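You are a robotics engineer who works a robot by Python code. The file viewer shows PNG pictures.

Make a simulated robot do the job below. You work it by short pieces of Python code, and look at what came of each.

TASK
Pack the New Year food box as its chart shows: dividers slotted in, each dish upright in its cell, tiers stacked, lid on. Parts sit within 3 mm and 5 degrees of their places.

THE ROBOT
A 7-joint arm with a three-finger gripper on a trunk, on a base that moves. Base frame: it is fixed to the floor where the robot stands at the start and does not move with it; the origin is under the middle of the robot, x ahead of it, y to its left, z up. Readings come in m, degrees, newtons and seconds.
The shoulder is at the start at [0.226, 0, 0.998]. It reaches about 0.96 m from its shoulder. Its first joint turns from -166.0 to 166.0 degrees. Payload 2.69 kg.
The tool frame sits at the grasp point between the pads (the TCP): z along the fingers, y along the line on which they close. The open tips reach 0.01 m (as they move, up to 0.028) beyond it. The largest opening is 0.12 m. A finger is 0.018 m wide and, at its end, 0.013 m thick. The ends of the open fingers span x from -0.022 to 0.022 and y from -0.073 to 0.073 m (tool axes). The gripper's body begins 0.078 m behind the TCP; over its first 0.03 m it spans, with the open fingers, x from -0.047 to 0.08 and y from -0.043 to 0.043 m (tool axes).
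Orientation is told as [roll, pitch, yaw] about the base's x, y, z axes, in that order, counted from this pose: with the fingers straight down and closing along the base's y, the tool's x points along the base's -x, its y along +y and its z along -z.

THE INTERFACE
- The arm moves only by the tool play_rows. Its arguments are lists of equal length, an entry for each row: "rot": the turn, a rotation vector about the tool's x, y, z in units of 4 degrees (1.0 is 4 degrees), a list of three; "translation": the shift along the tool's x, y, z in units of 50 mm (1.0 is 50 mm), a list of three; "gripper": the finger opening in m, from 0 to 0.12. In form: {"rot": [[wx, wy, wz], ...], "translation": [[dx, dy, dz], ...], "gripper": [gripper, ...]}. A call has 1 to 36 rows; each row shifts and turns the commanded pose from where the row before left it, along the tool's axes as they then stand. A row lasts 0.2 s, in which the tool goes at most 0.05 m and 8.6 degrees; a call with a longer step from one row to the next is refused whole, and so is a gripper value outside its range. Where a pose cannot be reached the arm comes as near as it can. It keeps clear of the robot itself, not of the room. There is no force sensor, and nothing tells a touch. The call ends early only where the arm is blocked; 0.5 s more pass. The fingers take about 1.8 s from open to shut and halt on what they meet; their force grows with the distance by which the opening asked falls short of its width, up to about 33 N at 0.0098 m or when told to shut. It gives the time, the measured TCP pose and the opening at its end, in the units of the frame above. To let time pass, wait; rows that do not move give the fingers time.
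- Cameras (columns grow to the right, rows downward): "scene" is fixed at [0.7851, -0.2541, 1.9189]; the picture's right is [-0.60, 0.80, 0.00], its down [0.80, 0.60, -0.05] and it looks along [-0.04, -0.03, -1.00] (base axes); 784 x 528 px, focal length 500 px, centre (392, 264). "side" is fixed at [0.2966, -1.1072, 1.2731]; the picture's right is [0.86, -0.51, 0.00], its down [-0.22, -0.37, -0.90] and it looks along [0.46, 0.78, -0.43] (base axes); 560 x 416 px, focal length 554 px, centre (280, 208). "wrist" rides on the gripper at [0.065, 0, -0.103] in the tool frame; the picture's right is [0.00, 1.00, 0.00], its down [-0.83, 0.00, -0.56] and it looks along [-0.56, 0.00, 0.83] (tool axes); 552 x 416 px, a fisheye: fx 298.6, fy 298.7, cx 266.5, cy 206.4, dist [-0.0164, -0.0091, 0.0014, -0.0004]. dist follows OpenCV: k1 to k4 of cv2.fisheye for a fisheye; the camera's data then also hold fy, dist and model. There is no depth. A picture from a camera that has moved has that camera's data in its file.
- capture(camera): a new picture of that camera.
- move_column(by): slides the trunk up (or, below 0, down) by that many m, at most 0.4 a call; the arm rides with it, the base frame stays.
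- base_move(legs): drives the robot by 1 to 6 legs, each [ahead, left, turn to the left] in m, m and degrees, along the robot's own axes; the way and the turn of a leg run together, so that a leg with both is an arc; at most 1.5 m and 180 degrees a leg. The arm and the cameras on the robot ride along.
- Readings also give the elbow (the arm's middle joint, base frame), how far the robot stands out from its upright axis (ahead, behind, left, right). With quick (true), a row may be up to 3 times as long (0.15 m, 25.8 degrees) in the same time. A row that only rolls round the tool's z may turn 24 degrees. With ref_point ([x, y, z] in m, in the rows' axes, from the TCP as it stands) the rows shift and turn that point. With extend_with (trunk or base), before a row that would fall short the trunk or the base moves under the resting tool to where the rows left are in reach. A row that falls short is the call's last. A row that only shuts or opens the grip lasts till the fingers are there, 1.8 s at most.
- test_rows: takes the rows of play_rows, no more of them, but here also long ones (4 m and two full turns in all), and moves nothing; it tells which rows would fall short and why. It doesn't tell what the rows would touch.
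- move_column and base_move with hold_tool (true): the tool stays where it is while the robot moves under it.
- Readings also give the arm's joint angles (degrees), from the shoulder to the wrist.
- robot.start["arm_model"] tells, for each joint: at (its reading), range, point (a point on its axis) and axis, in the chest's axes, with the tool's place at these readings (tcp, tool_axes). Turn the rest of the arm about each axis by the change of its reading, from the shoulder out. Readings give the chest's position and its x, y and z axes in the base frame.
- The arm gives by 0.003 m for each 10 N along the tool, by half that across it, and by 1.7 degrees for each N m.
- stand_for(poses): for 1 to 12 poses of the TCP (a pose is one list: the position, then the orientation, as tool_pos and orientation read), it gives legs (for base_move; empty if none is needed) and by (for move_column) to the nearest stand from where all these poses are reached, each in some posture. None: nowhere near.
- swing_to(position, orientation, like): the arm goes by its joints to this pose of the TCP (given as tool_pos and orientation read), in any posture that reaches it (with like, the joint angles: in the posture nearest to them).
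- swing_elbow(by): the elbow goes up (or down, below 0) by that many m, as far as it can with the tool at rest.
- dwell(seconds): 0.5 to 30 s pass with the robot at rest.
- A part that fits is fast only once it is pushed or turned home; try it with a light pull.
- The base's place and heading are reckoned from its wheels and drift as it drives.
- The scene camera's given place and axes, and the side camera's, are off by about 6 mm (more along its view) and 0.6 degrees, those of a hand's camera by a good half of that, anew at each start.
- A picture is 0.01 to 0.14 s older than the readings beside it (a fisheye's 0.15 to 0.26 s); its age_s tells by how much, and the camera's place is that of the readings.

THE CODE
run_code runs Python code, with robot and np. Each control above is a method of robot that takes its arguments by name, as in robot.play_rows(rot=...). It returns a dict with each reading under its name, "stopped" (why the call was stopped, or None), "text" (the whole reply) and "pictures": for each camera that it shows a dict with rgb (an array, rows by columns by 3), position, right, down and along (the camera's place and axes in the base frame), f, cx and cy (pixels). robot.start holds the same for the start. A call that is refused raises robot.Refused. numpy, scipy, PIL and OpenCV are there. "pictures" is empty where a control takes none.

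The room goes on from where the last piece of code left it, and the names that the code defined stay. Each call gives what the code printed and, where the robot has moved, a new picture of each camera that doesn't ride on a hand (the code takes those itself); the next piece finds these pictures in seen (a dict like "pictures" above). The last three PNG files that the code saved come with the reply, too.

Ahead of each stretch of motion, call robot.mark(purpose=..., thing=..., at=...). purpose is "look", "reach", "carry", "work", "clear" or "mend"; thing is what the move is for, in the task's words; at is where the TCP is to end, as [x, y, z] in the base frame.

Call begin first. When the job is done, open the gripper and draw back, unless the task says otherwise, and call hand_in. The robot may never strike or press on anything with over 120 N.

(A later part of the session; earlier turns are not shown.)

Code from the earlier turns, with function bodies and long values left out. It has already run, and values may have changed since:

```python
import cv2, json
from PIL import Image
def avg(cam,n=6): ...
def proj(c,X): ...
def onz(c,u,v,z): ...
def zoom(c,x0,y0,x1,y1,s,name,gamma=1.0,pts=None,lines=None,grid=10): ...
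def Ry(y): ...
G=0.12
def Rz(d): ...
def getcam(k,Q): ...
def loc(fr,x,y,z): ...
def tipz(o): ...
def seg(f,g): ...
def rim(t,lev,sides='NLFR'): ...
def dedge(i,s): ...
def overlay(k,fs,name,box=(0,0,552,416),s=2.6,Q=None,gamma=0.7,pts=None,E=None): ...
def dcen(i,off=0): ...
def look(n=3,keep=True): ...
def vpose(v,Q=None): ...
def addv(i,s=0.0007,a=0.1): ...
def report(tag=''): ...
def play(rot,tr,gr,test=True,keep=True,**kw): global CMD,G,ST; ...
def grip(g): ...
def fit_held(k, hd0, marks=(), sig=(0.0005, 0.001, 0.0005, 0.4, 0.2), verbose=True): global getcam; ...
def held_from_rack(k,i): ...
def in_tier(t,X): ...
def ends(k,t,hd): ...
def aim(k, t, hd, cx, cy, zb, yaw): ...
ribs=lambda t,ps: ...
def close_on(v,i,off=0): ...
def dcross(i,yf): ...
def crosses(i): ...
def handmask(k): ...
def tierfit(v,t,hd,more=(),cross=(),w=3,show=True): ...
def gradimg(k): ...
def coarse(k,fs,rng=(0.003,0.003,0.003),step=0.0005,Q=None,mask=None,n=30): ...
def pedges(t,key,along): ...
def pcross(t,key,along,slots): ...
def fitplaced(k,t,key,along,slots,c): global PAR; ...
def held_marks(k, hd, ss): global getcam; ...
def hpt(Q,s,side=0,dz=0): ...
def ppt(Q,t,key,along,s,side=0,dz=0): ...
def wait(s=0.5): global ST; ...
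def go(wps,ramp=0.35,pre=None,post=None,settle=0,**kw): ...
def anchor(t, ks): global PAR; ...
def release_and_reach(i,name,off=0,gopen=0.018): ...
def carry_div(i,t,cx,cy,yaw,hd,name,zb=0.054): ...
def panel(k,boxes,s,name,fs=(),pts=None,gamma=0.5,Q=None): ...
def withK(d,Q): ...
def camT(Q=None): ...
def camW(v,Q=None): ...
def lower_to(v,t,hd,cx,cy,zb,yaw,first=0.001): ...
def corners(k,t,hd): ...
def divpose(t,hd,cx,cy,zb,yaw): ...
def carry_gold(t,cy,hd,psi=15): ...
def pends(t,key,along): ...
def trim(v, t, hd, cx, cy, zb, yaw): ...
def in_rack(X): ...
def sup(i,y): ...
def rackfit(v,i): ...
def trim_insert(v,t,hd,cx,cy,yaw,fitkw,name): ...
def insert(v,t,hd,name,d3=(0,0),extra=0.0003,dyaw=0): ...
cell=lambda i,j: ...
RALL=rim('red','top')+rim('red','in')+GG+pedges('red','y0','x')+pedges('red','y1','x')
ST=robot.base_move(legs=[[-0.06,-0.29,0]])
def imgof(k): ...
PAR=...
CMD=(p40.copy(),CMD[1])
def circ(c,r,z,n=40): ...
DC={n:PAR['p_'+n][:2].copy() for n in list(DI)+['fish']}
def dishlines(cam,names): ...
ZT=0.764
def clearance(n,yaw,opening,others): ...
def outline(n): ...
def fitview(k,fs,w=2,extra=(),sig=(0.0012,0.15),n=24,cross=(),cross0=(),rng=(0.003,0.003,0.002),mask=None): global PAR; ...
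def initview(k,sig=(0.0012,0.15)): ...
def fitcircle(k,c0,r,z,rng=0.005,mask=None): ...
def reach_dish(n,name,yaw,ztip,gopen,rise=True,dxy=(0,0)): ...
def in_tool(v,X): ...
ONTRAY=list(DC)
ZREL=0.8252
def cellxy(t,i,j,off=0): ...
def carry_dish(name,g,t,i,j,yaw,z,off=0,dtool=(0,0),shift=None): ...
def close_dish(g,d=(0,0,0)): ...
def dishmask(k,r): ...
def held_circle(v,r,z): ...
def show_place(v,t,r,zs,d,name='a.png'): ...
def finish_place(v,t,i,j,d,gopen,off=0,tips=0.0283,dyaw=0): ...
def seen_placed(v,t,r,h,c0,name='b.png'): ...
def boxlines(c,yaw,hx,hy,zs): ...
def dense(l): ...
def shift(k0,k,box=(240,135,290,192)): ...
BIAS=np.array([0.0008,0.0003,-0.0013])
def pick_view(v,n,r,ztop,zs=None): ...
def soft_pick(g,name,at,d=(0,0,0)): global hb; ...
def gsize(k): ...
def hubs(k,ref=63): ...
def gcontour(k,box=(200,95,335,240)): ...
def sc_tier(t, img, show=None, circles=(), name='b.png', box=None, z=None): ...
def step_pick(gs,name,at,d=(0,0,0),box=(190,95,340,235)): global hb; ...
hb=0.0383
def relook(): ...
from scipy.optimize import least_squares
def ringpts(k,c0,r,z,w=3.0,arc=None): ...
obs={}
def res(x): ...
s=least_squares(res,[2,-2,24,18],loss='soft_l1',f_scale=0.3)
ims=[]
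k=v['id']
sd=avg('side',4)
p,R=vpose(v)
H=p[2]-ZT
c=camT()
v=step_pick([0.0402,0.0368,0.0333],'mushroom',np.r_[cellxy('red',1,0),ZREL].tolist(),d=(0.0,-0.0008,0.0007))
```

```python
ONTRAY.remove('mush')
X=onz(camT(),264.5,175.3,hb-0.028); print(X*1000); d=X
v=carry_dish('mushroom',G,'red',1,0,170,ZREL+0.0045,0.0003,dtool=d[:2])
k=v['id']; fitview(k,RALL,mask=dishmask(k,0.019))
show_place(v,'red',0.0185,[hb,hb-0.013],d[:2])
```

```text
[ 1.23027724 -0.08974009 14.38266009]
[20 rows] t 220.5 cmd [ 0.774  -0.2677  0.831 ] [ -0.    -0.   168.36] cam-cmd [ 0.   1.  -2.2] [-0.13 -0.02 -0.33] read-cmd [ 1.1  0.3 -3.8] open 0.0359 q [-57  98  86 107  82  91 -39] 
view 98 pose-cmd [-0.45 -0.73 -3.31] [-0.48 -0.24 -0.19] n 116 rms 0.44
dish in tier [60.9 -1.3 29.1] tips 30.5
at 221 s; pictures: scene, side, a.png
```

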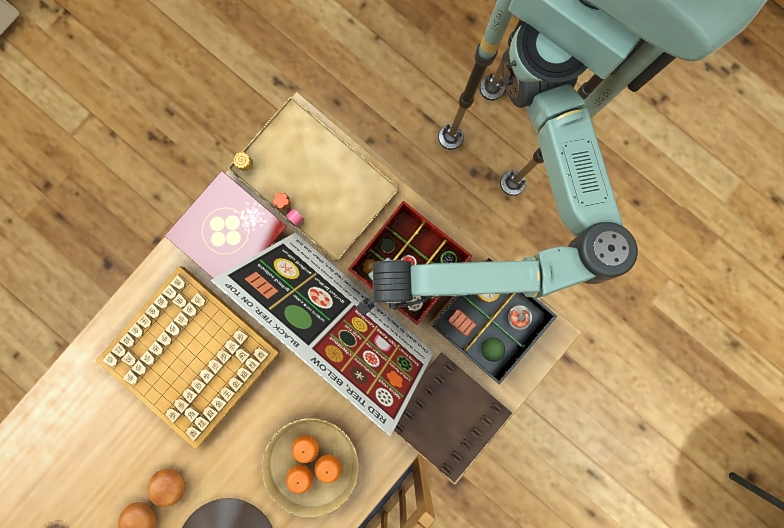

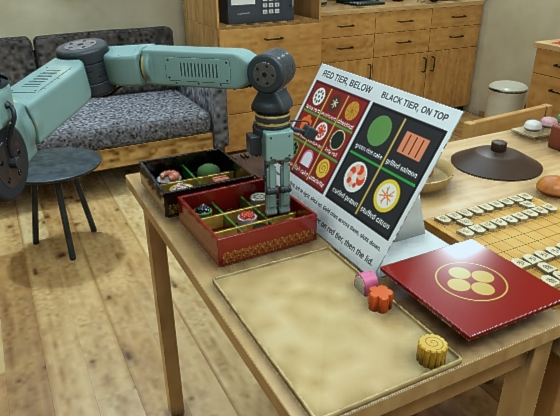

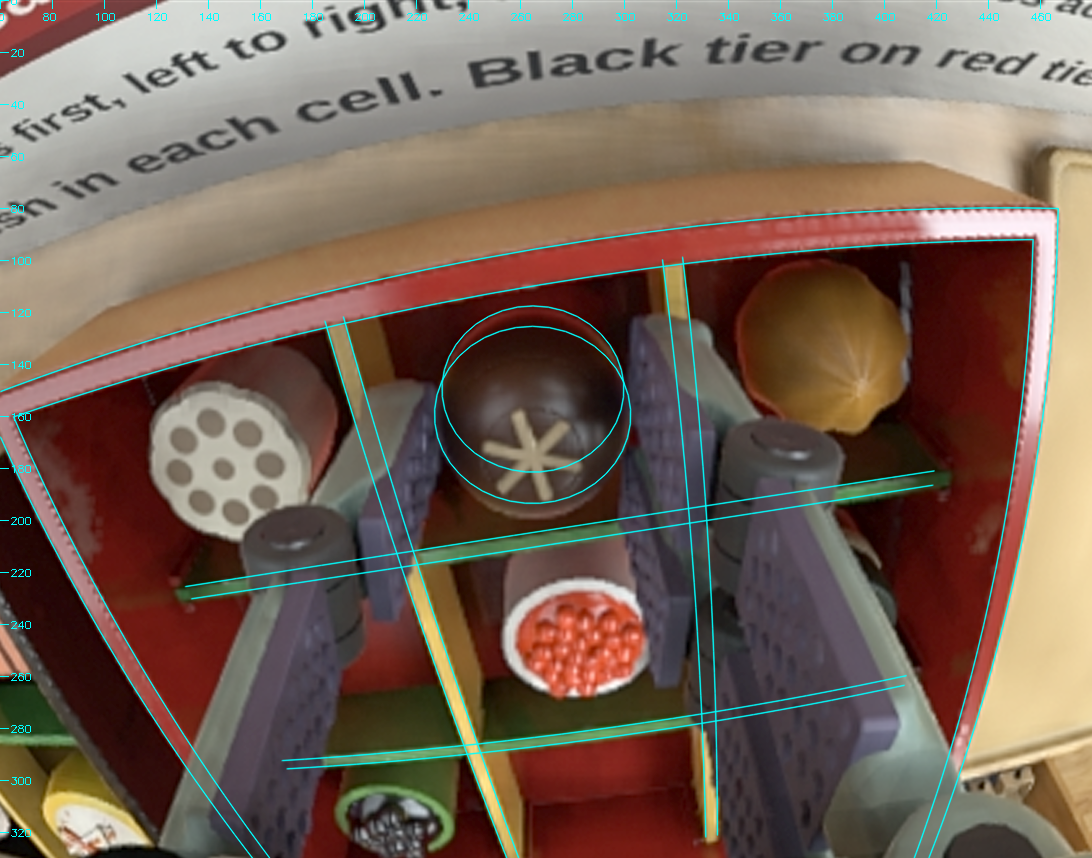

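```python
v=finish_place(v,'red',1,0,d[:2],0.0405,off=0.0003,tips=0.0270)
k=v['id']; fitview(k,RALL,mask=dishmask(k,0.019)); c=getcam(k,PAR)
zoom(imgof(k),160,60,380,260,4,'b.png',0.6,lines=[proj(c,circ(cellxy('red',1,0,0.0003),r,PAR['zf'][0]+z)) for r,z in((0.0187,0.014),(0.001,0.029))],grid=10)
for n in ('carrot',):
    print(n,[(yaw,round(float(clearance(n,yaw,0.044,ONTRAY+['lid']))*1000,1)) for yaw in range(-54,226,9)])
```

```text
trim [ 1.1  1.3 -3.5]
[5 rows] t 221.8 cmd [ 0.7751 -0.2663  0.8275] [ -0.    -0.   168.36] cam-cmd [ 0.   0.8 -2.4] [-0.09 -0.04 -0.22] read-cmd [ 1.7 -0.4 -3.5] open 0.04 q [-57  98  86 107  82  91 -39] 
view 99 pose-cmd [ 0.27 -0.26 -3.06] [-0.55 -0.25 -0.08] n 121 rms 0.46
carrot [(-54, -3.9), (-45, -4.6), (-36, -5.2), (-27, -5.6), (-18, -4.0), (-9, -2.2), (0, -3.1), (9, -4.5), (18, -5.4), (27, -5.7), (36, -5.1), (45, -0.7), (54, 1.5), (63, 0.3), (72, -0.5), (81, -0.0), (90, 0.1), (99, -0.5), (108, 0.2), (117, 0.8), (126, 2.7), (135, 1.2), (144, -0.4), (153, -1.3), (162, -2.0), (171, -2.0), (180, -2.0), (189, -2.2), (198, -1.7), (207, 0.0), (216, -2.0), (225, -3.7)]
at 222 s; pictures: scene, side, b.png
```

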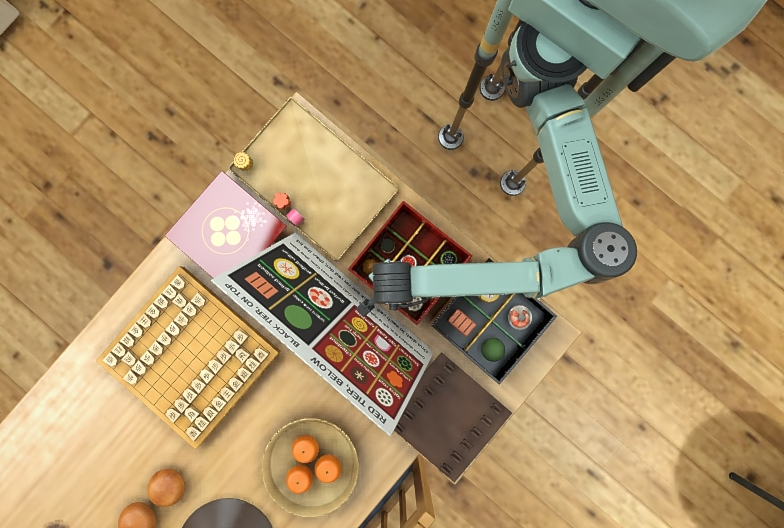

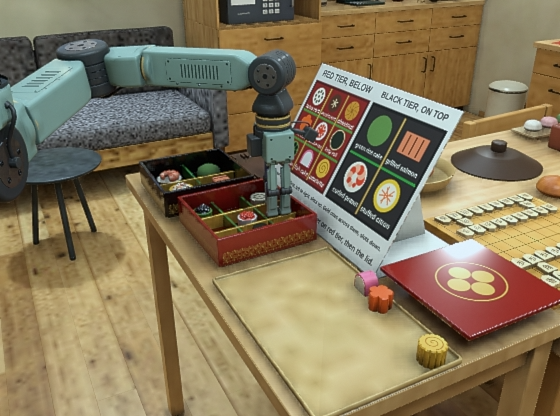

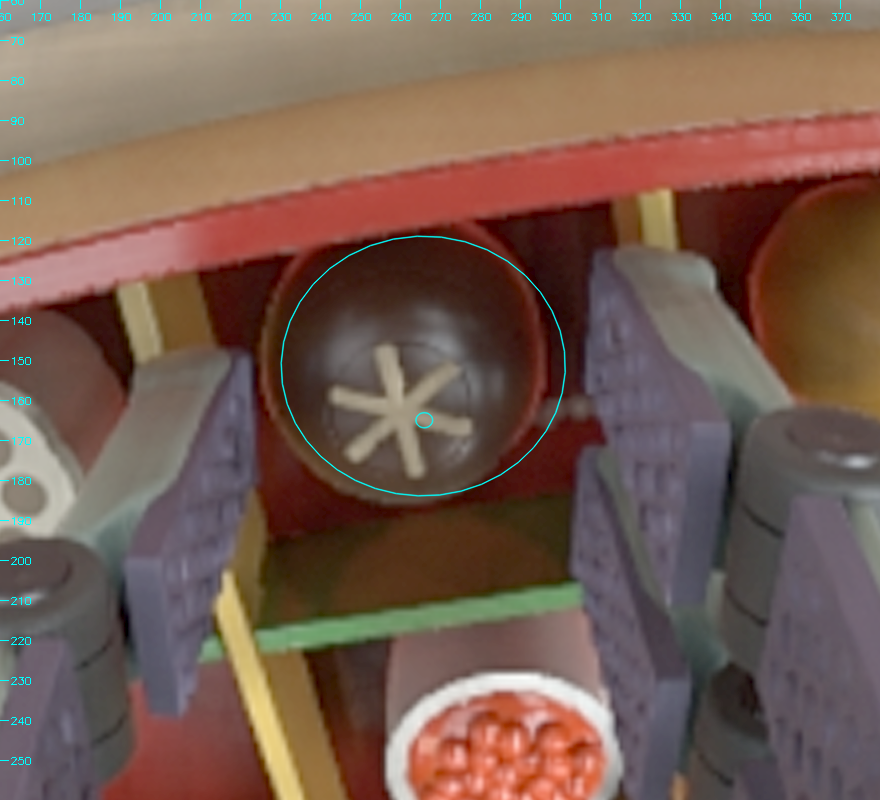

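```python
v=relook(); k=v['id']; fitview(k,RALL,mask=dishmask(k,0.019)); c=getcam(k,PAR)
def star(k,box=(235,135,295,200)):
    im=cv2.resize(imgof(k),None,fx=4,fy=4,interpolation=cv2.INTER_CUBIC).astype(float); s=(im[...,1]-im[...,2]*0.6)
    M=np.zeros(s.shape,bool); M[box[1]*4:box[3]*4,box[0]*4:box[2]*4]=1; th=0.6*s[M].max(); m=(s>th)&M
    n,lab,st,ce=cv2.connectedComponentsWithStats(m.astype(np.uint8)); i=1+st[1:,4].argmax(); return (ce[i]+.5)/4-.5,st[i,2:4]/4
s0,w0=star(98); s1,w1=star(k); print(s0,w0,s1,w1)
for h in (0.028,0.029,0.030): print(h,(in_tier('red',onz(c,*s1,PAR['zf'][0]+h))*1000).round(1))
zoom(imgof(k),160,60,380,260,4,'b.png',0.6,lines=[proj(c,circ(cellxy('red',1,0,0.0003),r,PAR['zf'][0]+z)) for r,z in((0.0187,0.014),(0.001,0.029))],grid=10)
obs[k]=ringpts(k,loc(PAR['red'],0.0024,-0.0021,0),0.018,PAR['zf'][0]+0.0263)
s=least_squares(res,[2,-2,24,18],loss='soft_l1',f_scale=0.3); print('roe',s.x.round(2),s.fun.std())
```

```text
view 100 pose-cmd [ 0.27 -0.27 -3.06] [-0.55 -0.25 -0.08] n 121 rms 0.46
[264.37583098 174.95668523] [36.25 34.25] [260.03867012 162.51648915] [34.   32.25]
0.028 [63.3  2.6 28. ]
0.029 [63.8  2.6 29. ]
0.03 [64.2  2.5 30. ]
roe [ 2.44 -2.06 26.33 18.06] 0.27587471353753823
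at 222 s; pictures: b.png
```

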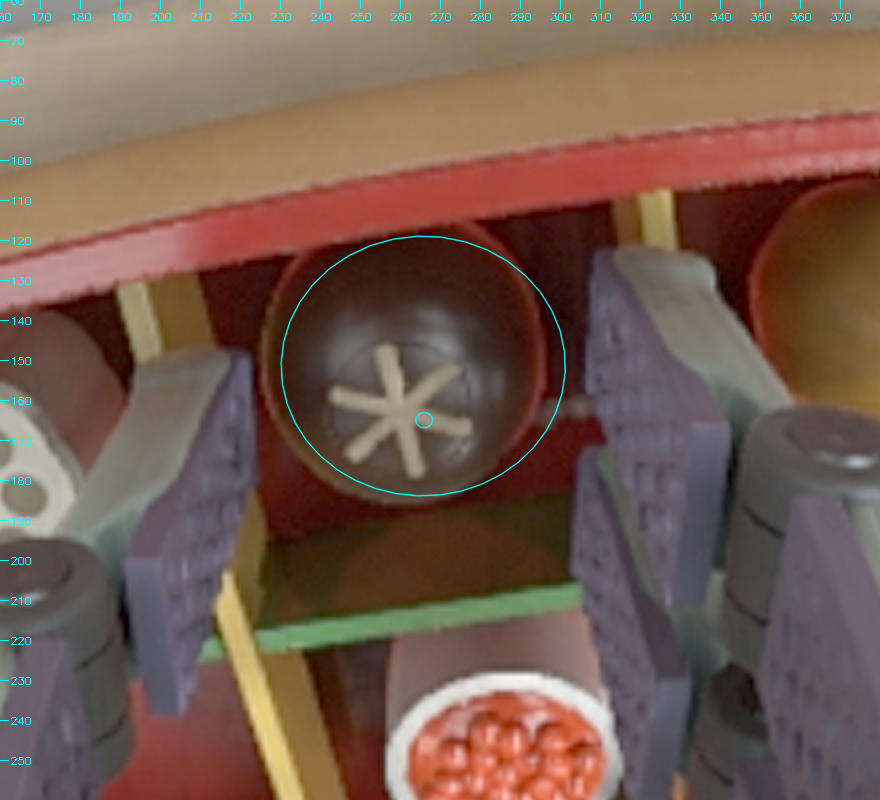

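```python
robot.mark(purpose='mend',thing='mushroom',at=(CMD[0]+BIAS).tolist())
gs=[0.032,0.0285,0.025,0.025,0.025]
v=play([[0,0,0]]*5,[[0,0,0]]*5,gs,test=False)
def mush_pos(v):
    k=v['id']; fitview(k,RALL,mask=dishmask(k,0.019)); c=getcam(k,PAR); s1,w1=star(k,(242,138,287,195)); X=onz(c,*s1,PAR['zf'][0]+0.030); print(s1,w1,(in_tier('red',X)*1000).round(1),'tips',round((in_tier('red',vpose(v)[0])[2]-0.028)*1000,1))
    zoom(imgof(k),160,60,380,260,4,'b.png',0.6,lines=[proj(c,circ(cellxy('red',1,0,0.0003),r,PAR['zf'][0]+z)) for r,z in((0.0187,0.016),(0.001,0.030))],grid=10); return X
X=mush_pos(v)
```

```text
[5 rows] t 223.2 cmd [ 0.7751 -0.2663  0.8275] [ -0.    -0.   168.36] cam-cmd [ 0.   0.8 -2.4] [-0.09 -0.04 -0.22] read-cmd [ 1.7 -0.4 -3.5] open 0.0245 q [-57  98  86 107  82  91 -39] 
view 101 pose-cmd [ 0.19 -0.42 -3.24] [-0.4  -0.15 -0.09] n 106 rms 0.45
[262.3384324  162.47353341] [34.75 32.5 ] [64.   1.3 30. ] tips 27.1
at 223 s; pictures: scene, side, b.png
```

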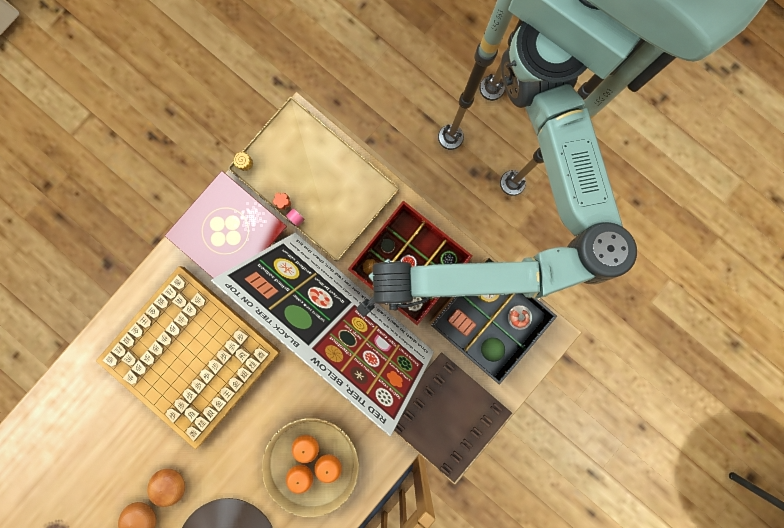

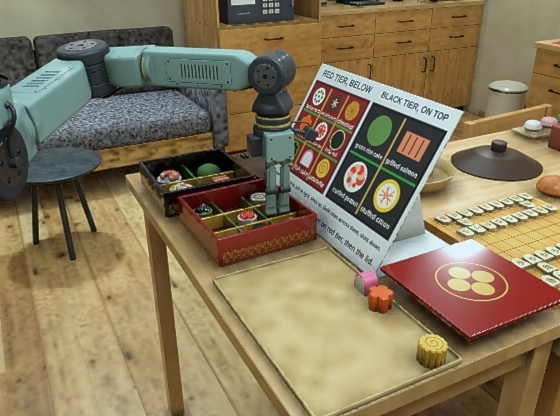

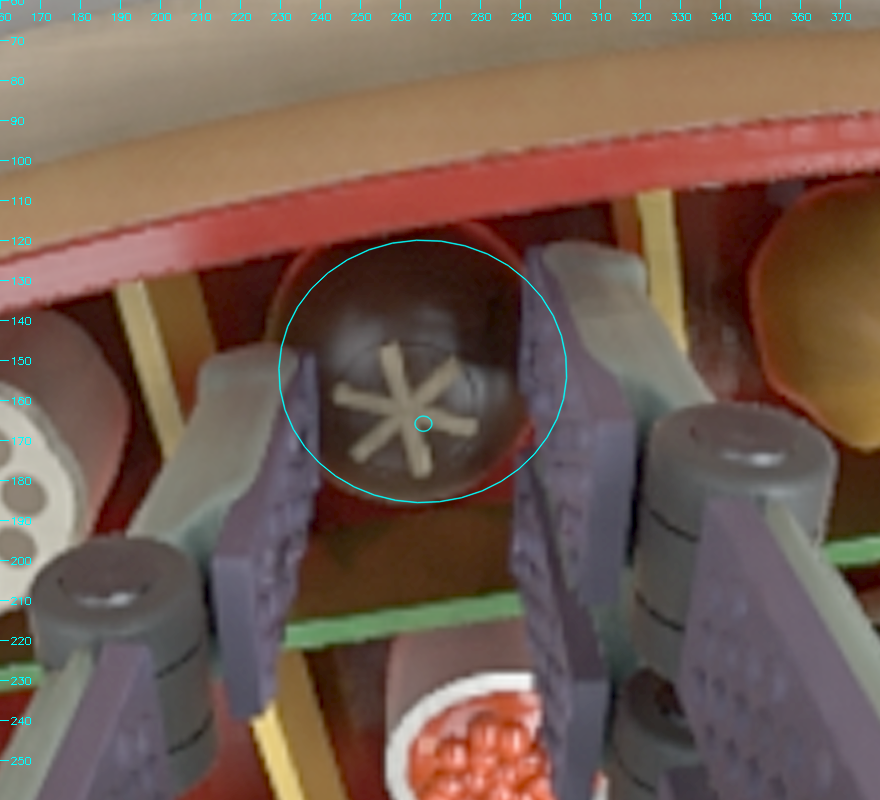

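```python
D=Rz(PAR['red'][2])@np.array([-0.002,-0.0003,0])
v=go([dict(p=CMD[0]+D,v=0.01)],pre=0.0205,ramp=0.2,settle=1); print(ST['gripper'] if 'gripper' in ST else '')
v=play([[0,0,0]]*3,[[0,0,0]]*3,[0.029]*3,test=False)
X=mush_pos(v)
```

```text
[5 rows] t 224.6 cmd [ 0.7731 -0.2666  0.8275] [ -0.    -0.   168.36] cam-cmd [ 0.1  0.9 -3.7] [-0.09 -0.09 -0.33] read-cmd [-0.   1.2 -3.7] open 0.0201 q [-57  98  86 107  82  91 -39] 

[3 rows] t 225.6 cmd [ 0.7731 -0.2666  0.8275] [ -0.    -0.   168.36] cam-cmd [ 0.   0.9 -3.8] [-0.09 -0.08 -0.34] read-cmd [ 0.1  1.2 -3.8] open 0.0283 q [-57  98  86 107  82  91 -39] 
view 103 pose-cmd [-0.24 -0.72 -2.95] [-0.47 -0.28 -0.19] n 116 rms 0.48
[265.06315432 159.8685537 ] [35.25 33.  ] [62.6 -0.9 30. ] tips 27.4
at 226 s; pictures: scene, side, b.png
```

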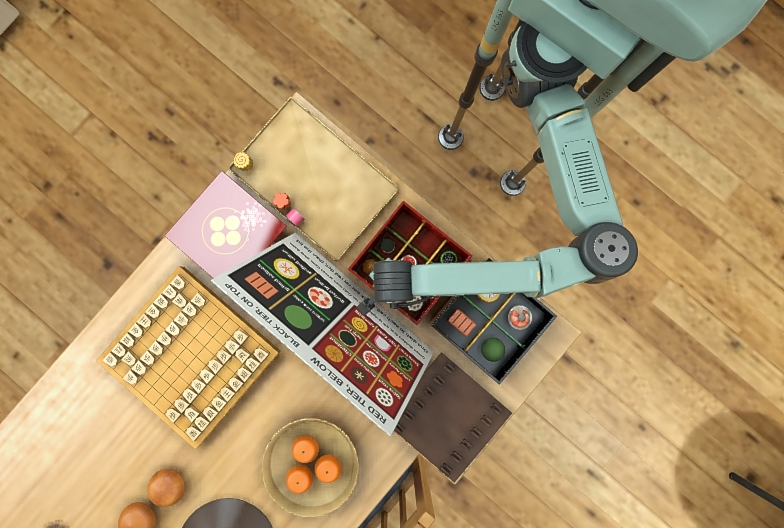

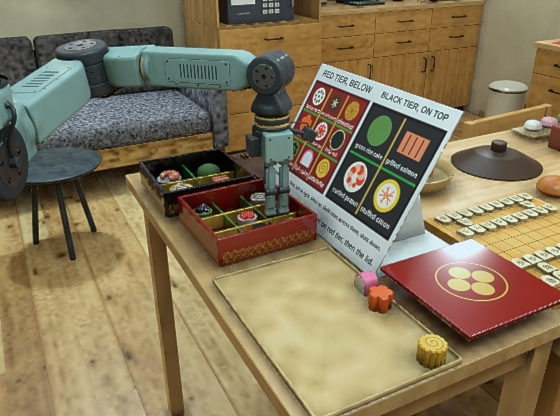

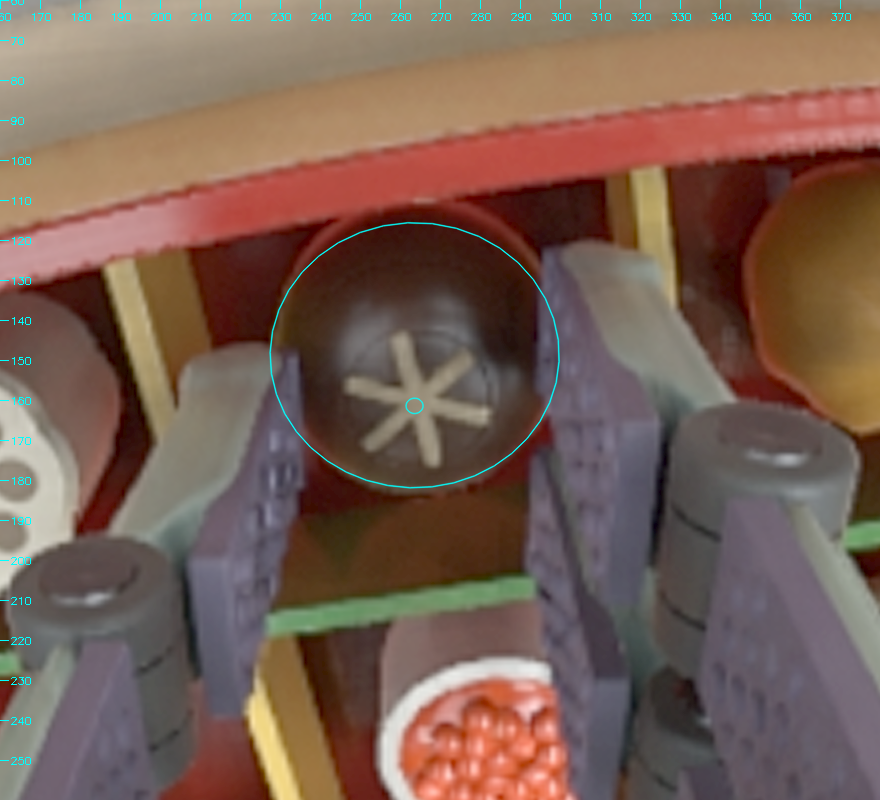

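```python
p,R=vpose(v); err=p-CMD[0]
tg=np.r_[loc(PAR['red'],0.0012,-0.0005,0)[:2],PAR['zf'][0]+0.028+0.0273]-np.array([0.0003,-0.0004,-0.0028])
robot.mark(purpose='mend',thing='salmon roe',at=(tg+BIAS).tolist())
v=go([dict(p=CMD[0]+[0,0,0.012],v=0.06,r=0.008,g=0.034),dict(p=tg+[0,0,0.012],v=0.12,r=0.006,g=0.041),dict(p=tg,v=0.04)],settle=3)
def roe_pos(v,c0=(0.002,-0.002)):
    k=v['id']; fitview(k,RALL,mask=dishmask(k,0.019)); c=getcam(k,PAR); z=PAR['zf'][0]+0.0263
    cc=fitcircle(k,loc(PAR['red'],*c0,0),0.018,z,0.005); print('roe',(in_tier('red',np.r_[cc,z])*1000).round(1),'tcp',(in_tier('red',vpose(v)[0])*1000-[0,0,28]).round(1))
    zoom(imgof(k),160,60,380,260,4,'b.png',0.7,lines=[proj(c,circ(cc,0.018,z))],grid=10); return cc
cc=roe_pos(v)
```

```text
[10 rows] t 227.7 cmd [ 0.7149 -0.2659  0.8273] [ -0.    -0.   168.36] cam-cmd [ 0.5  1.8 -1.4] [-0.09 -0.32 -0.25] read-cmd [ 1.4  2.  -2.4] open 0.0414 q [-63  97  85 119  81  91 -44] 
view 104 pose-cmd [ 0.91  0.39 -2.4 ] [-0.5  -0.26 -0.2 ] n 160 rms 0.38
roe [ 3.  -2.2 26.3] tcp [ 1.8  0.3 27.7]
at 228 s; pictures: scene, side, b.png
```

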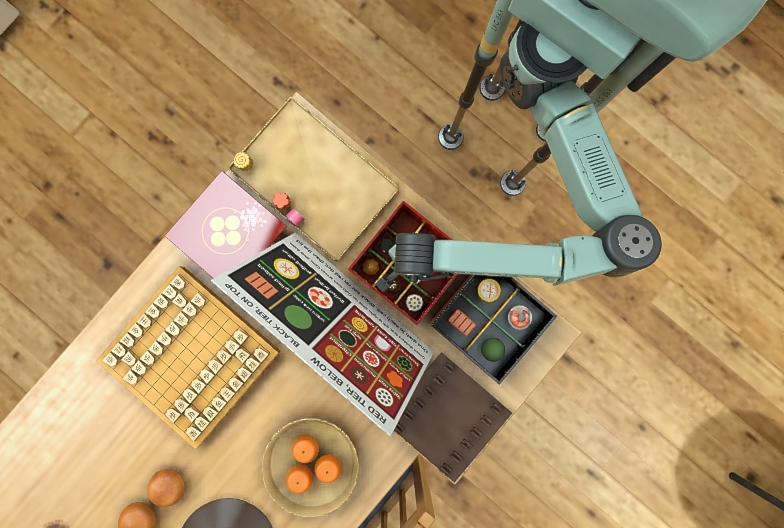

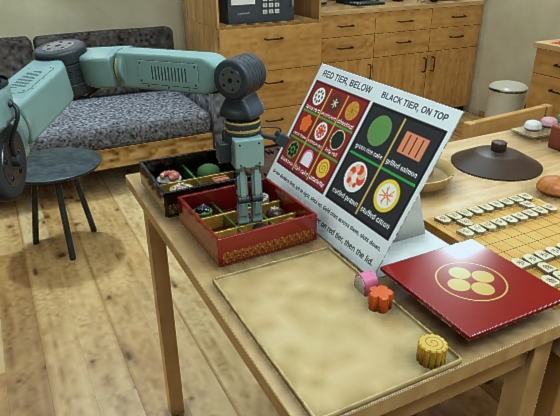

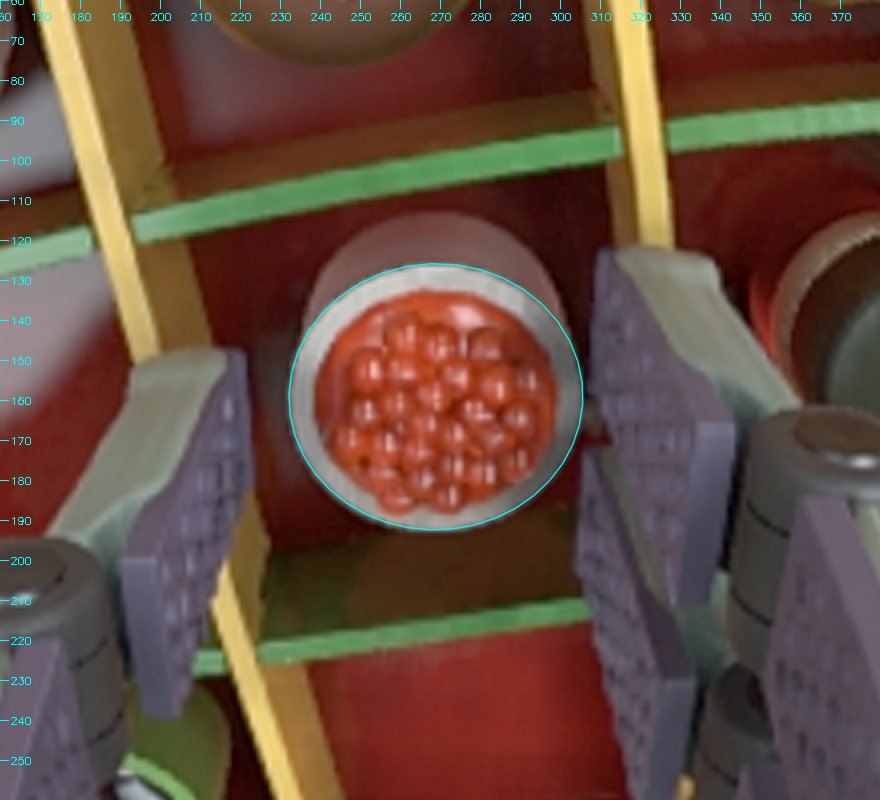

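```python
tr=[[0,0,0.01]]+[[0,0,0]]*4
v=play([[0,0,0]]*5,tr,[0.033,0.029,0.025,0.025,0.025],test=False)
cc=roe_pos(v)
```

```text
[5 rows] t 229.5 cmd [ 0.7149 -0.2659  0.8268] [ -0.    -0.   168.36] cam-cmd [ 0.6  1.8 -1. ] [-0.14 -0.37 -0.25] read-cmd [ 1.5  2.  -2. ] open 0.0273 q [-63  97  85 119  81  91 -44] 
view 105 pose-cmd [ 0.99  0.41 -2.06] [-0.57 -0.36 -0.22] n 155 rms 0.36
roe [ 3.5  0.4 26.3] tcp [ 1.9  0.3 27.5]
at 230 s; pictures: scene, side, b.png
```

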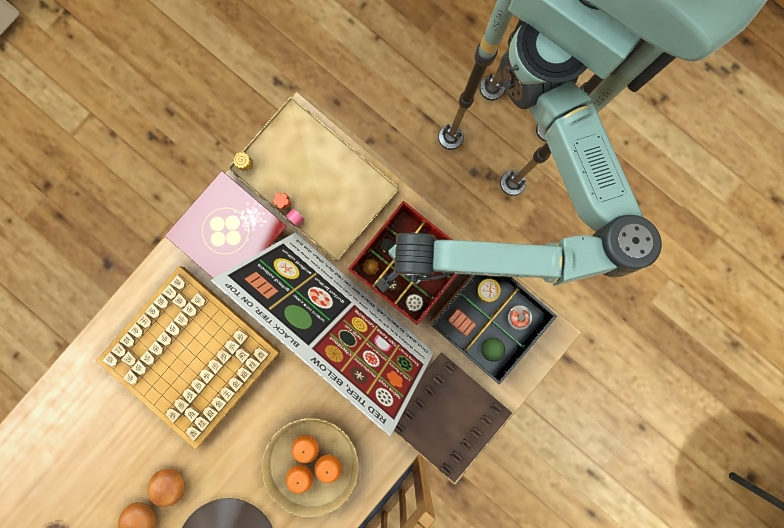

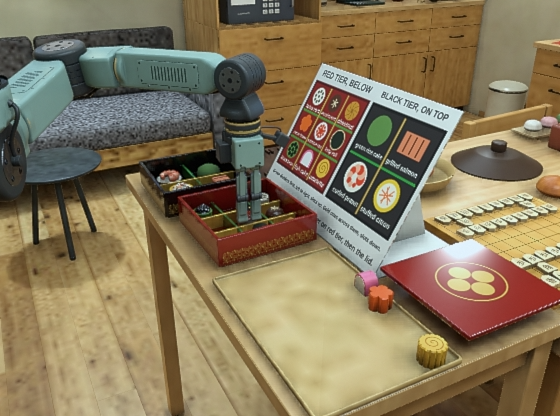

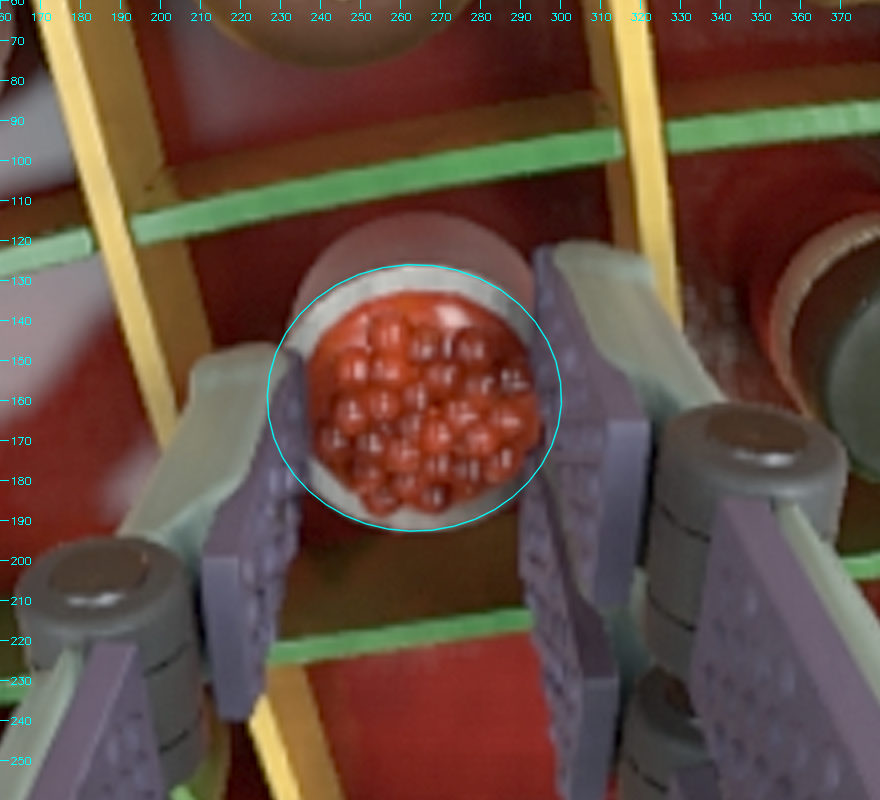

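```python
D=Rz(PAR['red'][2])@np.array([-0.0034,-0.0003,0])
v=go([dict(p=CMD[0]+D,v=0.01)],ramp=0.2,post=0.034,settle=2)
cc=roe_pos(v,(0,0))
```

```text
[6 rows] t 231.0 cmd [ 0.7115 -0.2661  0.8268] [ -0.    -0.   168.36] cam-cmd [ 0.1  0.7 -1.9] [-0.17 -0.45 -0.2 ] read-cmd [ 0.1  1.1 -2.8] open 0.0336 q [-64  97  84 120  81  91 -45] 
view 106 pose-cmd [ 1.09 -0.23 -2.35] [-0.58 -0.43 -0.2 ] n 159 rms 0.38
roe [ 0.7 -2.  26.3] tcp [-1.4 -0.6 27.3]
at 231 s; pictures: scene, side, b.png
```

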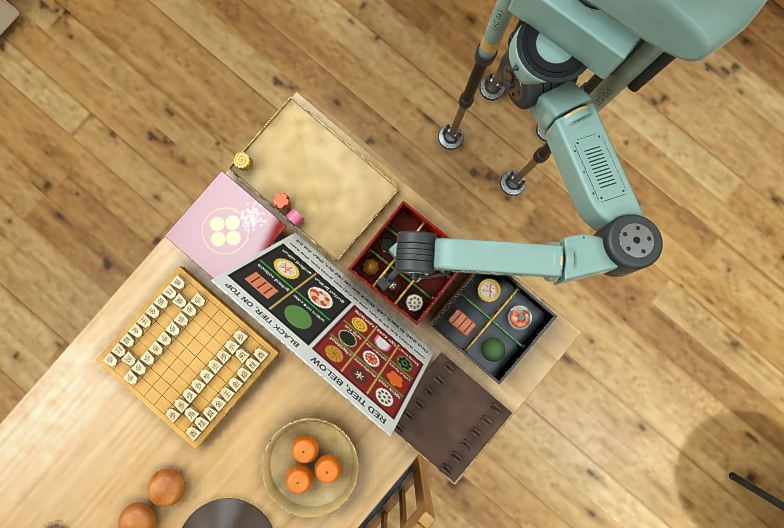

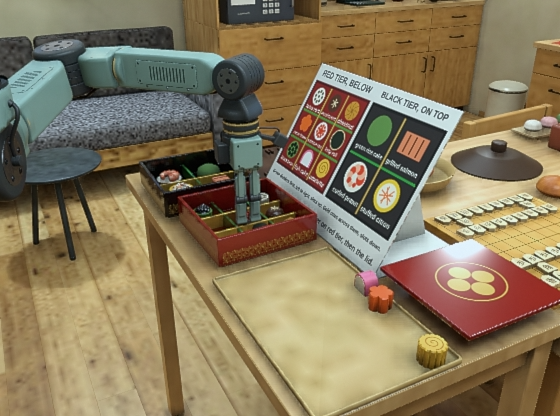

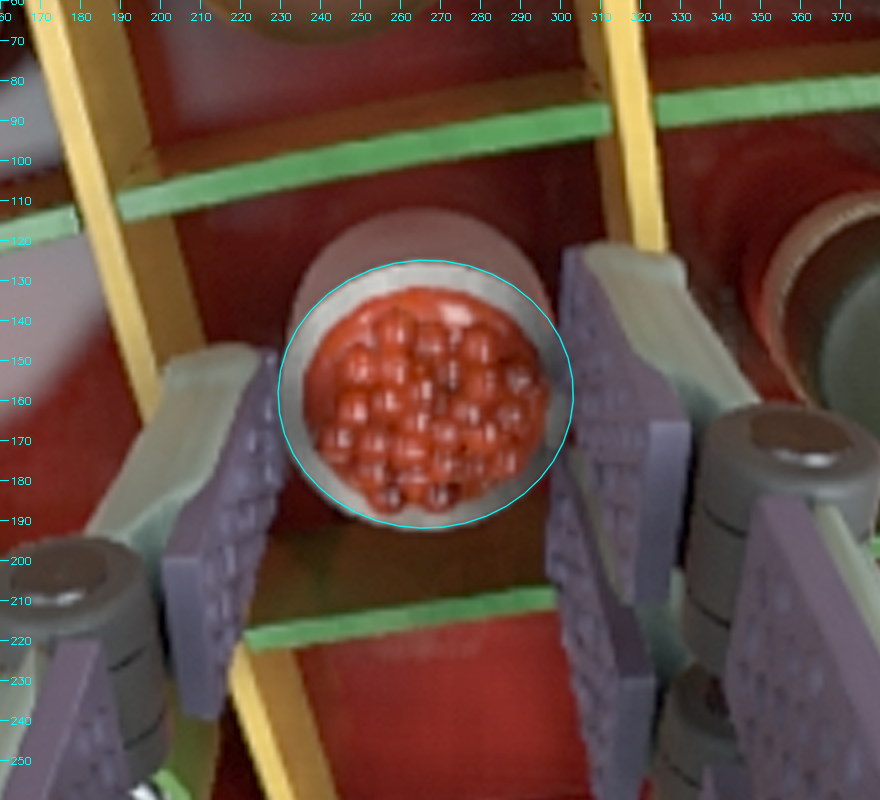

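```python
print(PAR['p_lidA'],PAR['p_lidB'])
ims=[]
for k in (94,69,88):
    if 'v%d'%k not in PAR: initview(k)
    c=getcam(k,PAR); ls=[proj(c,np.c_[outline('carrot'),np.full(len(outline('carrot')),0.7896)]),proj(c,np.c_[outline('fish'),np.full(len(outline('fish')),ZT)]),proj(c,np.linspace(PAR['p_lidA'],PAR['p_lidB'],30))]
    m=proj(c,np.array([[0.79,-0.57,0.785]]))[0].astype(int); print(k,m)
    zoom(imgof(k),m[0]-100,m[1]-100,m[0]+100,m[1]+100,4.5,{94:'a.png',69:'b.png',88:'c.png'}[k],0.8,lines=ls,grid=10)
```

```text
[ 0.80395426 -0.73204708  0.7943838 ] [ 0.81493104 -0.53826723  0.79323962]
94 [108 159]
69 [260 282]
88 [88 47]
at 231 s; pictures: a.png, b.png, c.png
```

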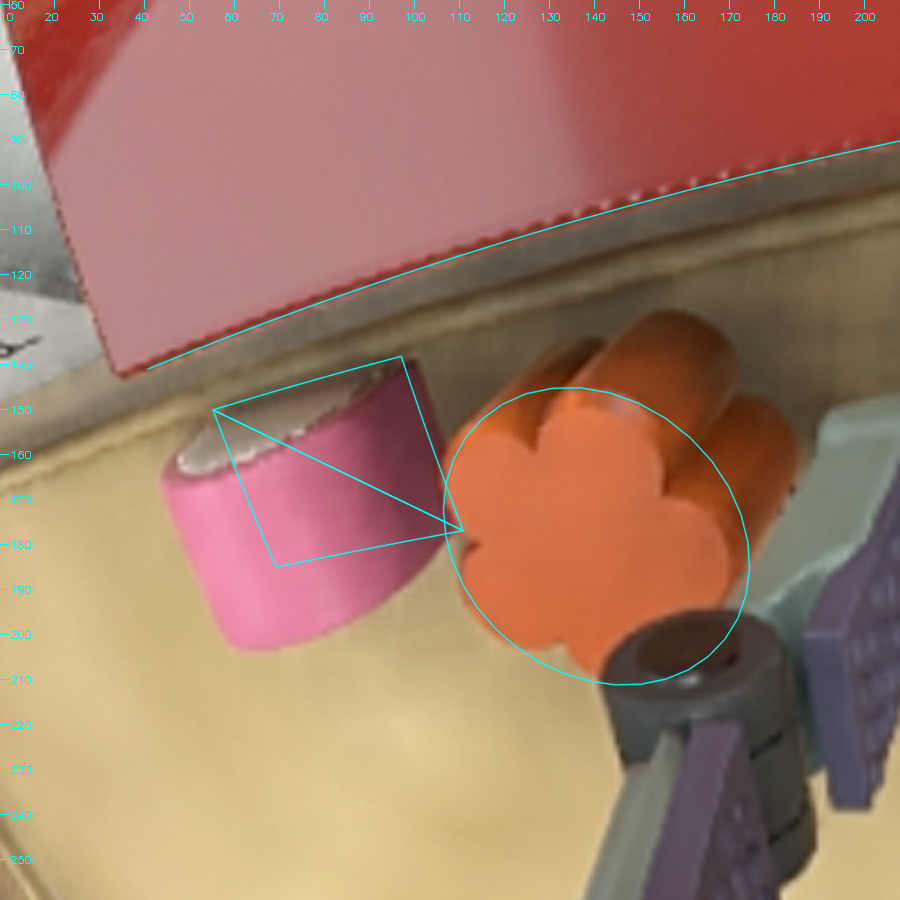

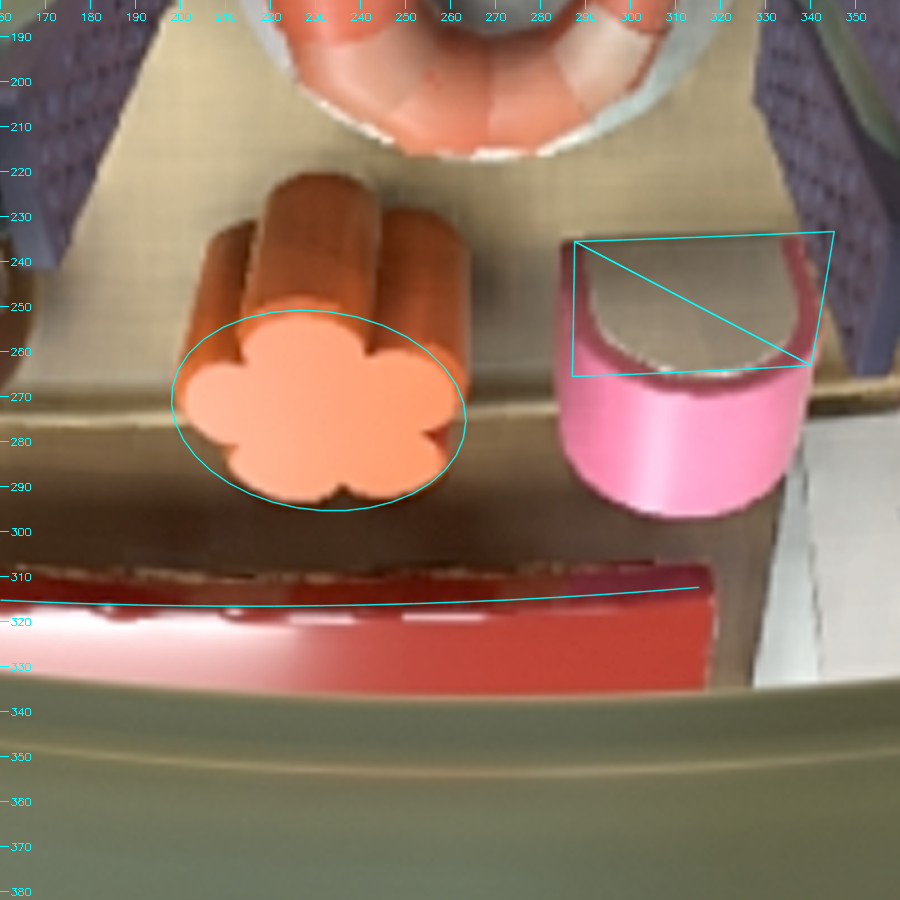

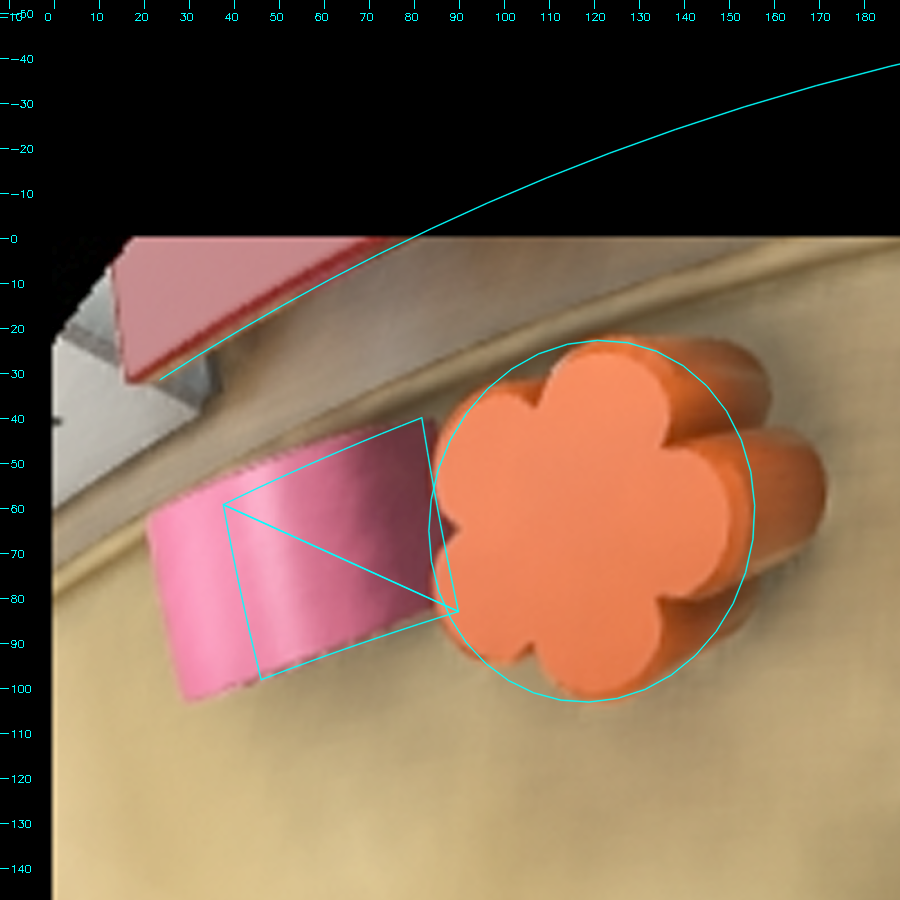

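```python
N={1:{69:(213.5,262.3),88:(134.5,79.5)},2:{69:(241.5,261),94:(133,202.5),88:(106.5,90)},3:{69:(254.5,278.5),94:(114.5,180),88:(90,64.5)},4:{69:(236,289.5),94:(127,158.5),88:(107.5,38)},5:{69:(212,280.5),94:(155.5,169),88:(136,46)}}
def tri2(o):
    def r(x): return np.concatenate([proj(getcam(k,PAR),x[None])[0]-np.array(u) for k,u in o.items()])
    s=least_squares(r,[0.78,-0.58,0.79],x_scale=0.001); return s.x,np.abs(s.fun).max()
P=[]
for i,o in N.items():
    X,e=tri2(o); P.append(X); print(i,X.round(4),round(e,1))
P=np.array(P); C=P.mean(0); print('centre',C.round(4),[round(np.degrees(np.arctan2(*(q-C)[1::-1])),1) for q in P],np.linalg.norm((P-C)[:,:2],axis=1).round(4))
print('lid corner',tri2({94:(35.3,142.8),69:(318.5,314),88:(16,32)}))
c=getcam(94,PAR); print('lid edge',[onz(c,u,w_,0.794).round(4) for u,w_ in((100,116.5),(150,103.5),(200,91.5))])
c=getcam(69,PAR); print('fish near base',[onz(c,u,w_,ZT).round(4) for u,w_ in((285,235.2),(337,234.3))])
c=getcam(88,PAR); print('fish ridge',[onz(c,u,w_,ZT+0.030).round(4) for u,w_ in((21,62),(29.5,102))])
```

```text
1 [ 0.7666 -0.5917  0.7898] 1.2
2 [ 0.7663 -0.5765  0.7905] 0.9
3 [ 0.7808 -0.5718  0.7904] 0.7
4 [ 0.7894 -0.584   0.7902] 0.4
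5 [ 0.7807 -0.5963  0.7902] 0.9
centre [ 0.7767 -0.5841  0.7902] [np.float64(-143.2), np.float64(144.3), np.float64(71.7), np.float64(0.3), np.float64(-72.3)] [0.0127 0.0129 0.0129 0.0127 0.0129]
lid corner (array([ 0.81574161, -0.5358086 ,  0.79534477]), np.float64(1.5423705413630557))
lid edge [array([ 0.8137, -0.5811,  0.794 ]), array([ 0.8113, -0.6069,  0.794 ]), array([ 0.81 , -0.629,  0.794])]
fish near base [array([ 0.7726, -0.5527,  0.764 ]), array([ 0.7763, -0.5206,  0.764 ])]
fish ridge [array([ 0.8001, -0.5322,  0.794 ]), array([ 0.7779, -0.53  ,  0.794 ])]
at 231 s; pictures: none, as the robot has not moved
```

```python
DC['carrot']=np.array([0.7767,-0.5841])
robot.mark(purpose='clear',thing='salmon roe',at=[CMD[0][0],CMD[0][1],0.88])
tg=np.r_[0.7742,-0.5841,0.7835+0.028]-np.array([0.0002,0.0007,-0.0012]); p=CMD[0]
robot.mark(purpose='reach',thing='carrot flower',at=[0.7742,-0.5841,0.8115])
w=[dict(p=p+[0,0,0.025],v=0.10,r=0.003),dict(p=[p[0],p[1],0.88],r=0.02),dict(p=[tg[0],tg[1],0.872],R=Ry(89),g=0.044,r=0.025),dict(p=tg+[0,0,0.03],v=0.15,r=0.002),dict(p=tg+[0,0,0.015],v=0.06)]
v=go(w,settle=3); k=v['id']; initview(k); c=getcam(k,PAR)
def flower(cc,yaw,z,R_=0.018,rho=0.0078):
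    t=np.radians(np.arange(0,361,3.)); a=(np.degrees(t)-yaw+36)%72-36; a=np.radians(a); dd=R_-rho; r=dd*np.cos(a)+np.sqrt(np.maximum(rho**2-(dd*np.sin(a))**2,0))
    return np.c_[cc[0]+r*np.cos(t),cc[1]+r*np.sin(t),0*t+z]
p,R=vpose(v); fing=np.array([[-.009,-.022],[.009,-.022],[.009,-.035],[-.009,-.035],[-.009,-.022]]); F=np.c_[p[:2]+fing@R[:2,:2].T,np.full(5,0.7925)]
zoom(imgof(k),140,70,380,250,4.5,'a.png',0.8,lines=[proj(c,flower(DC['carrot'],180,0.7902)),proj(c,np.linspace(PAR['p_lidA'],PAR['p_lidB'],30)),proj(c,F)],grid=10)
```

```text
[19 rows] t 234.9 cmd [ 0.774  -0.5848  0.8277] [ 0. -0. 89.] cam-cmd [-1.1  2.6 -0.3] [-0.02 -0.27 -0.33] read-cmd [ 0.1  0.5 -2.1] open 0.0434 q [-13  96  87  88  84  93  15]
at 235 s; pictures: scene, side, a.png
```

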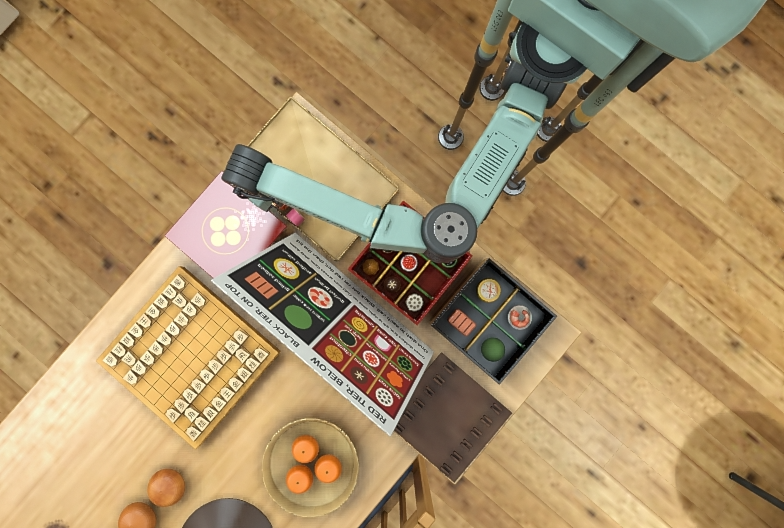

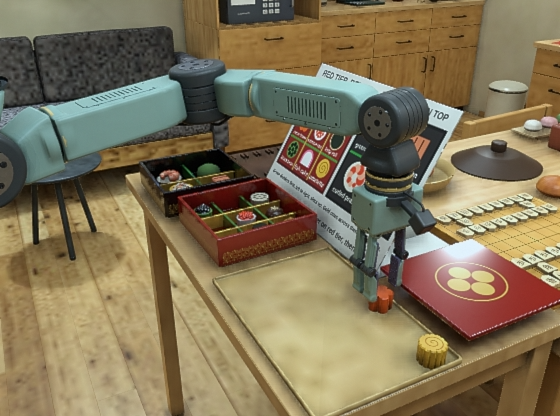

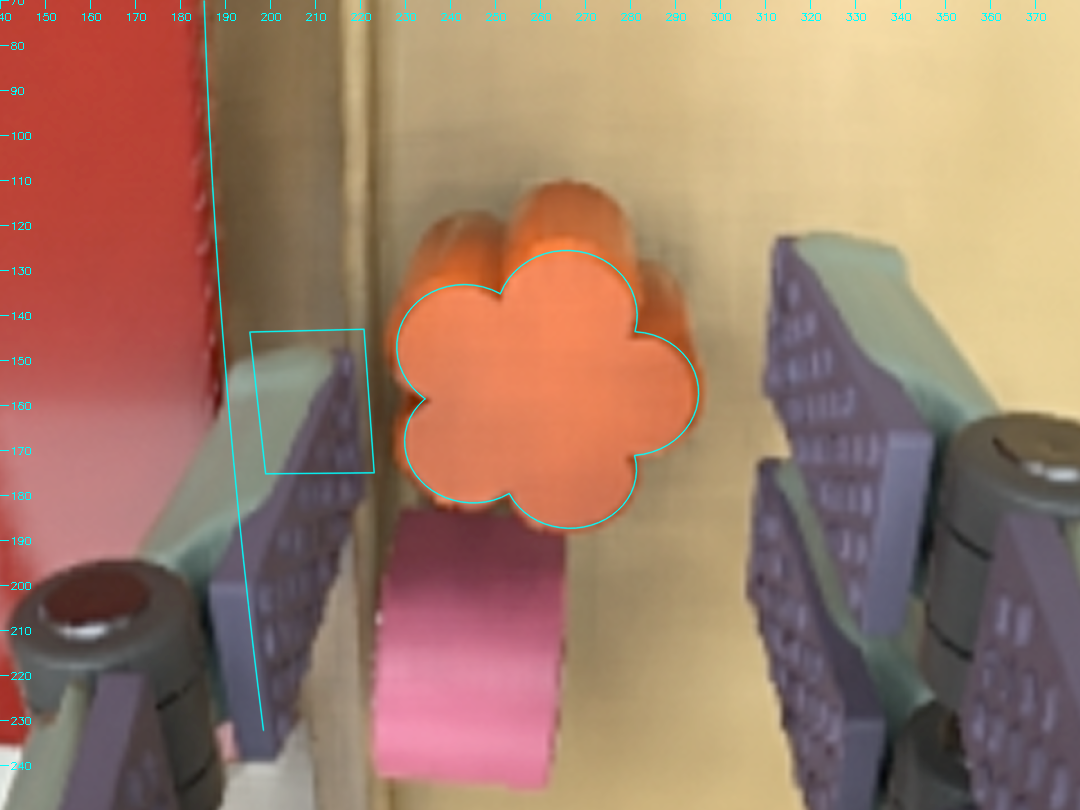

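```python
v=go([dict(p=CMD[0]-[0,0,0.015],v=0.05)],ramp=0.2)
v=step_pick([0.0385,0.0342,0.0305],'carrot flower',np.r_[cellxy('red',0,1),ZREL].tolist(),d=(0.0,-0.0017,0.0))
```

```text
[3 rows] t 235.9 cmd [ 0.774  -0.5848  0.8127] [ 0. -0. 89.] cam-cmd [ 0.4 -0.7 -1.8] [-0.18 -0.21 -0.38] read-cmd [ 1.5  0.6 -1.4] open 0.0434 q [-13  95  88  89  85  92  15] 
[1 rows] t 236.6 cmd [ 0.7757 -0.5848  0.8127] [ 0. -0. 89.] cam-cmd [ 1.   0.5 -1.6] [-0.03 -0.31 -0.27] read-cmd [ 1.   0.  -3.5] open 0.0384 q [-13  95  88  88  85  92  16] 
[4 rows] t 237.8 cmd [ 0.7757 -0.5848  0.8127] [ 0. -0. 89.] cam-cmd [ 0.9  0.4 -1.5] [-0.02 -0.29 -0.27] read-cmd [ 0.9  0.  -3.4] open 0.032 q [-13  95  88  88  85  92  16] 
[5 rows] t 238.9 cmd [ 0.7757 -0.5848  0.8207] [ 0. -0. 89.] cam-cmd [-0.1  0.4 -0.4] [-0.08 -0.27 -0.33] read-cmd [-1.1  0.3 -0.5] open 0.032 q [-13  96  88  88  84  92  16] 
hb 0.047290961504198537
at 239 s; pictures: scene, side, a.png
```

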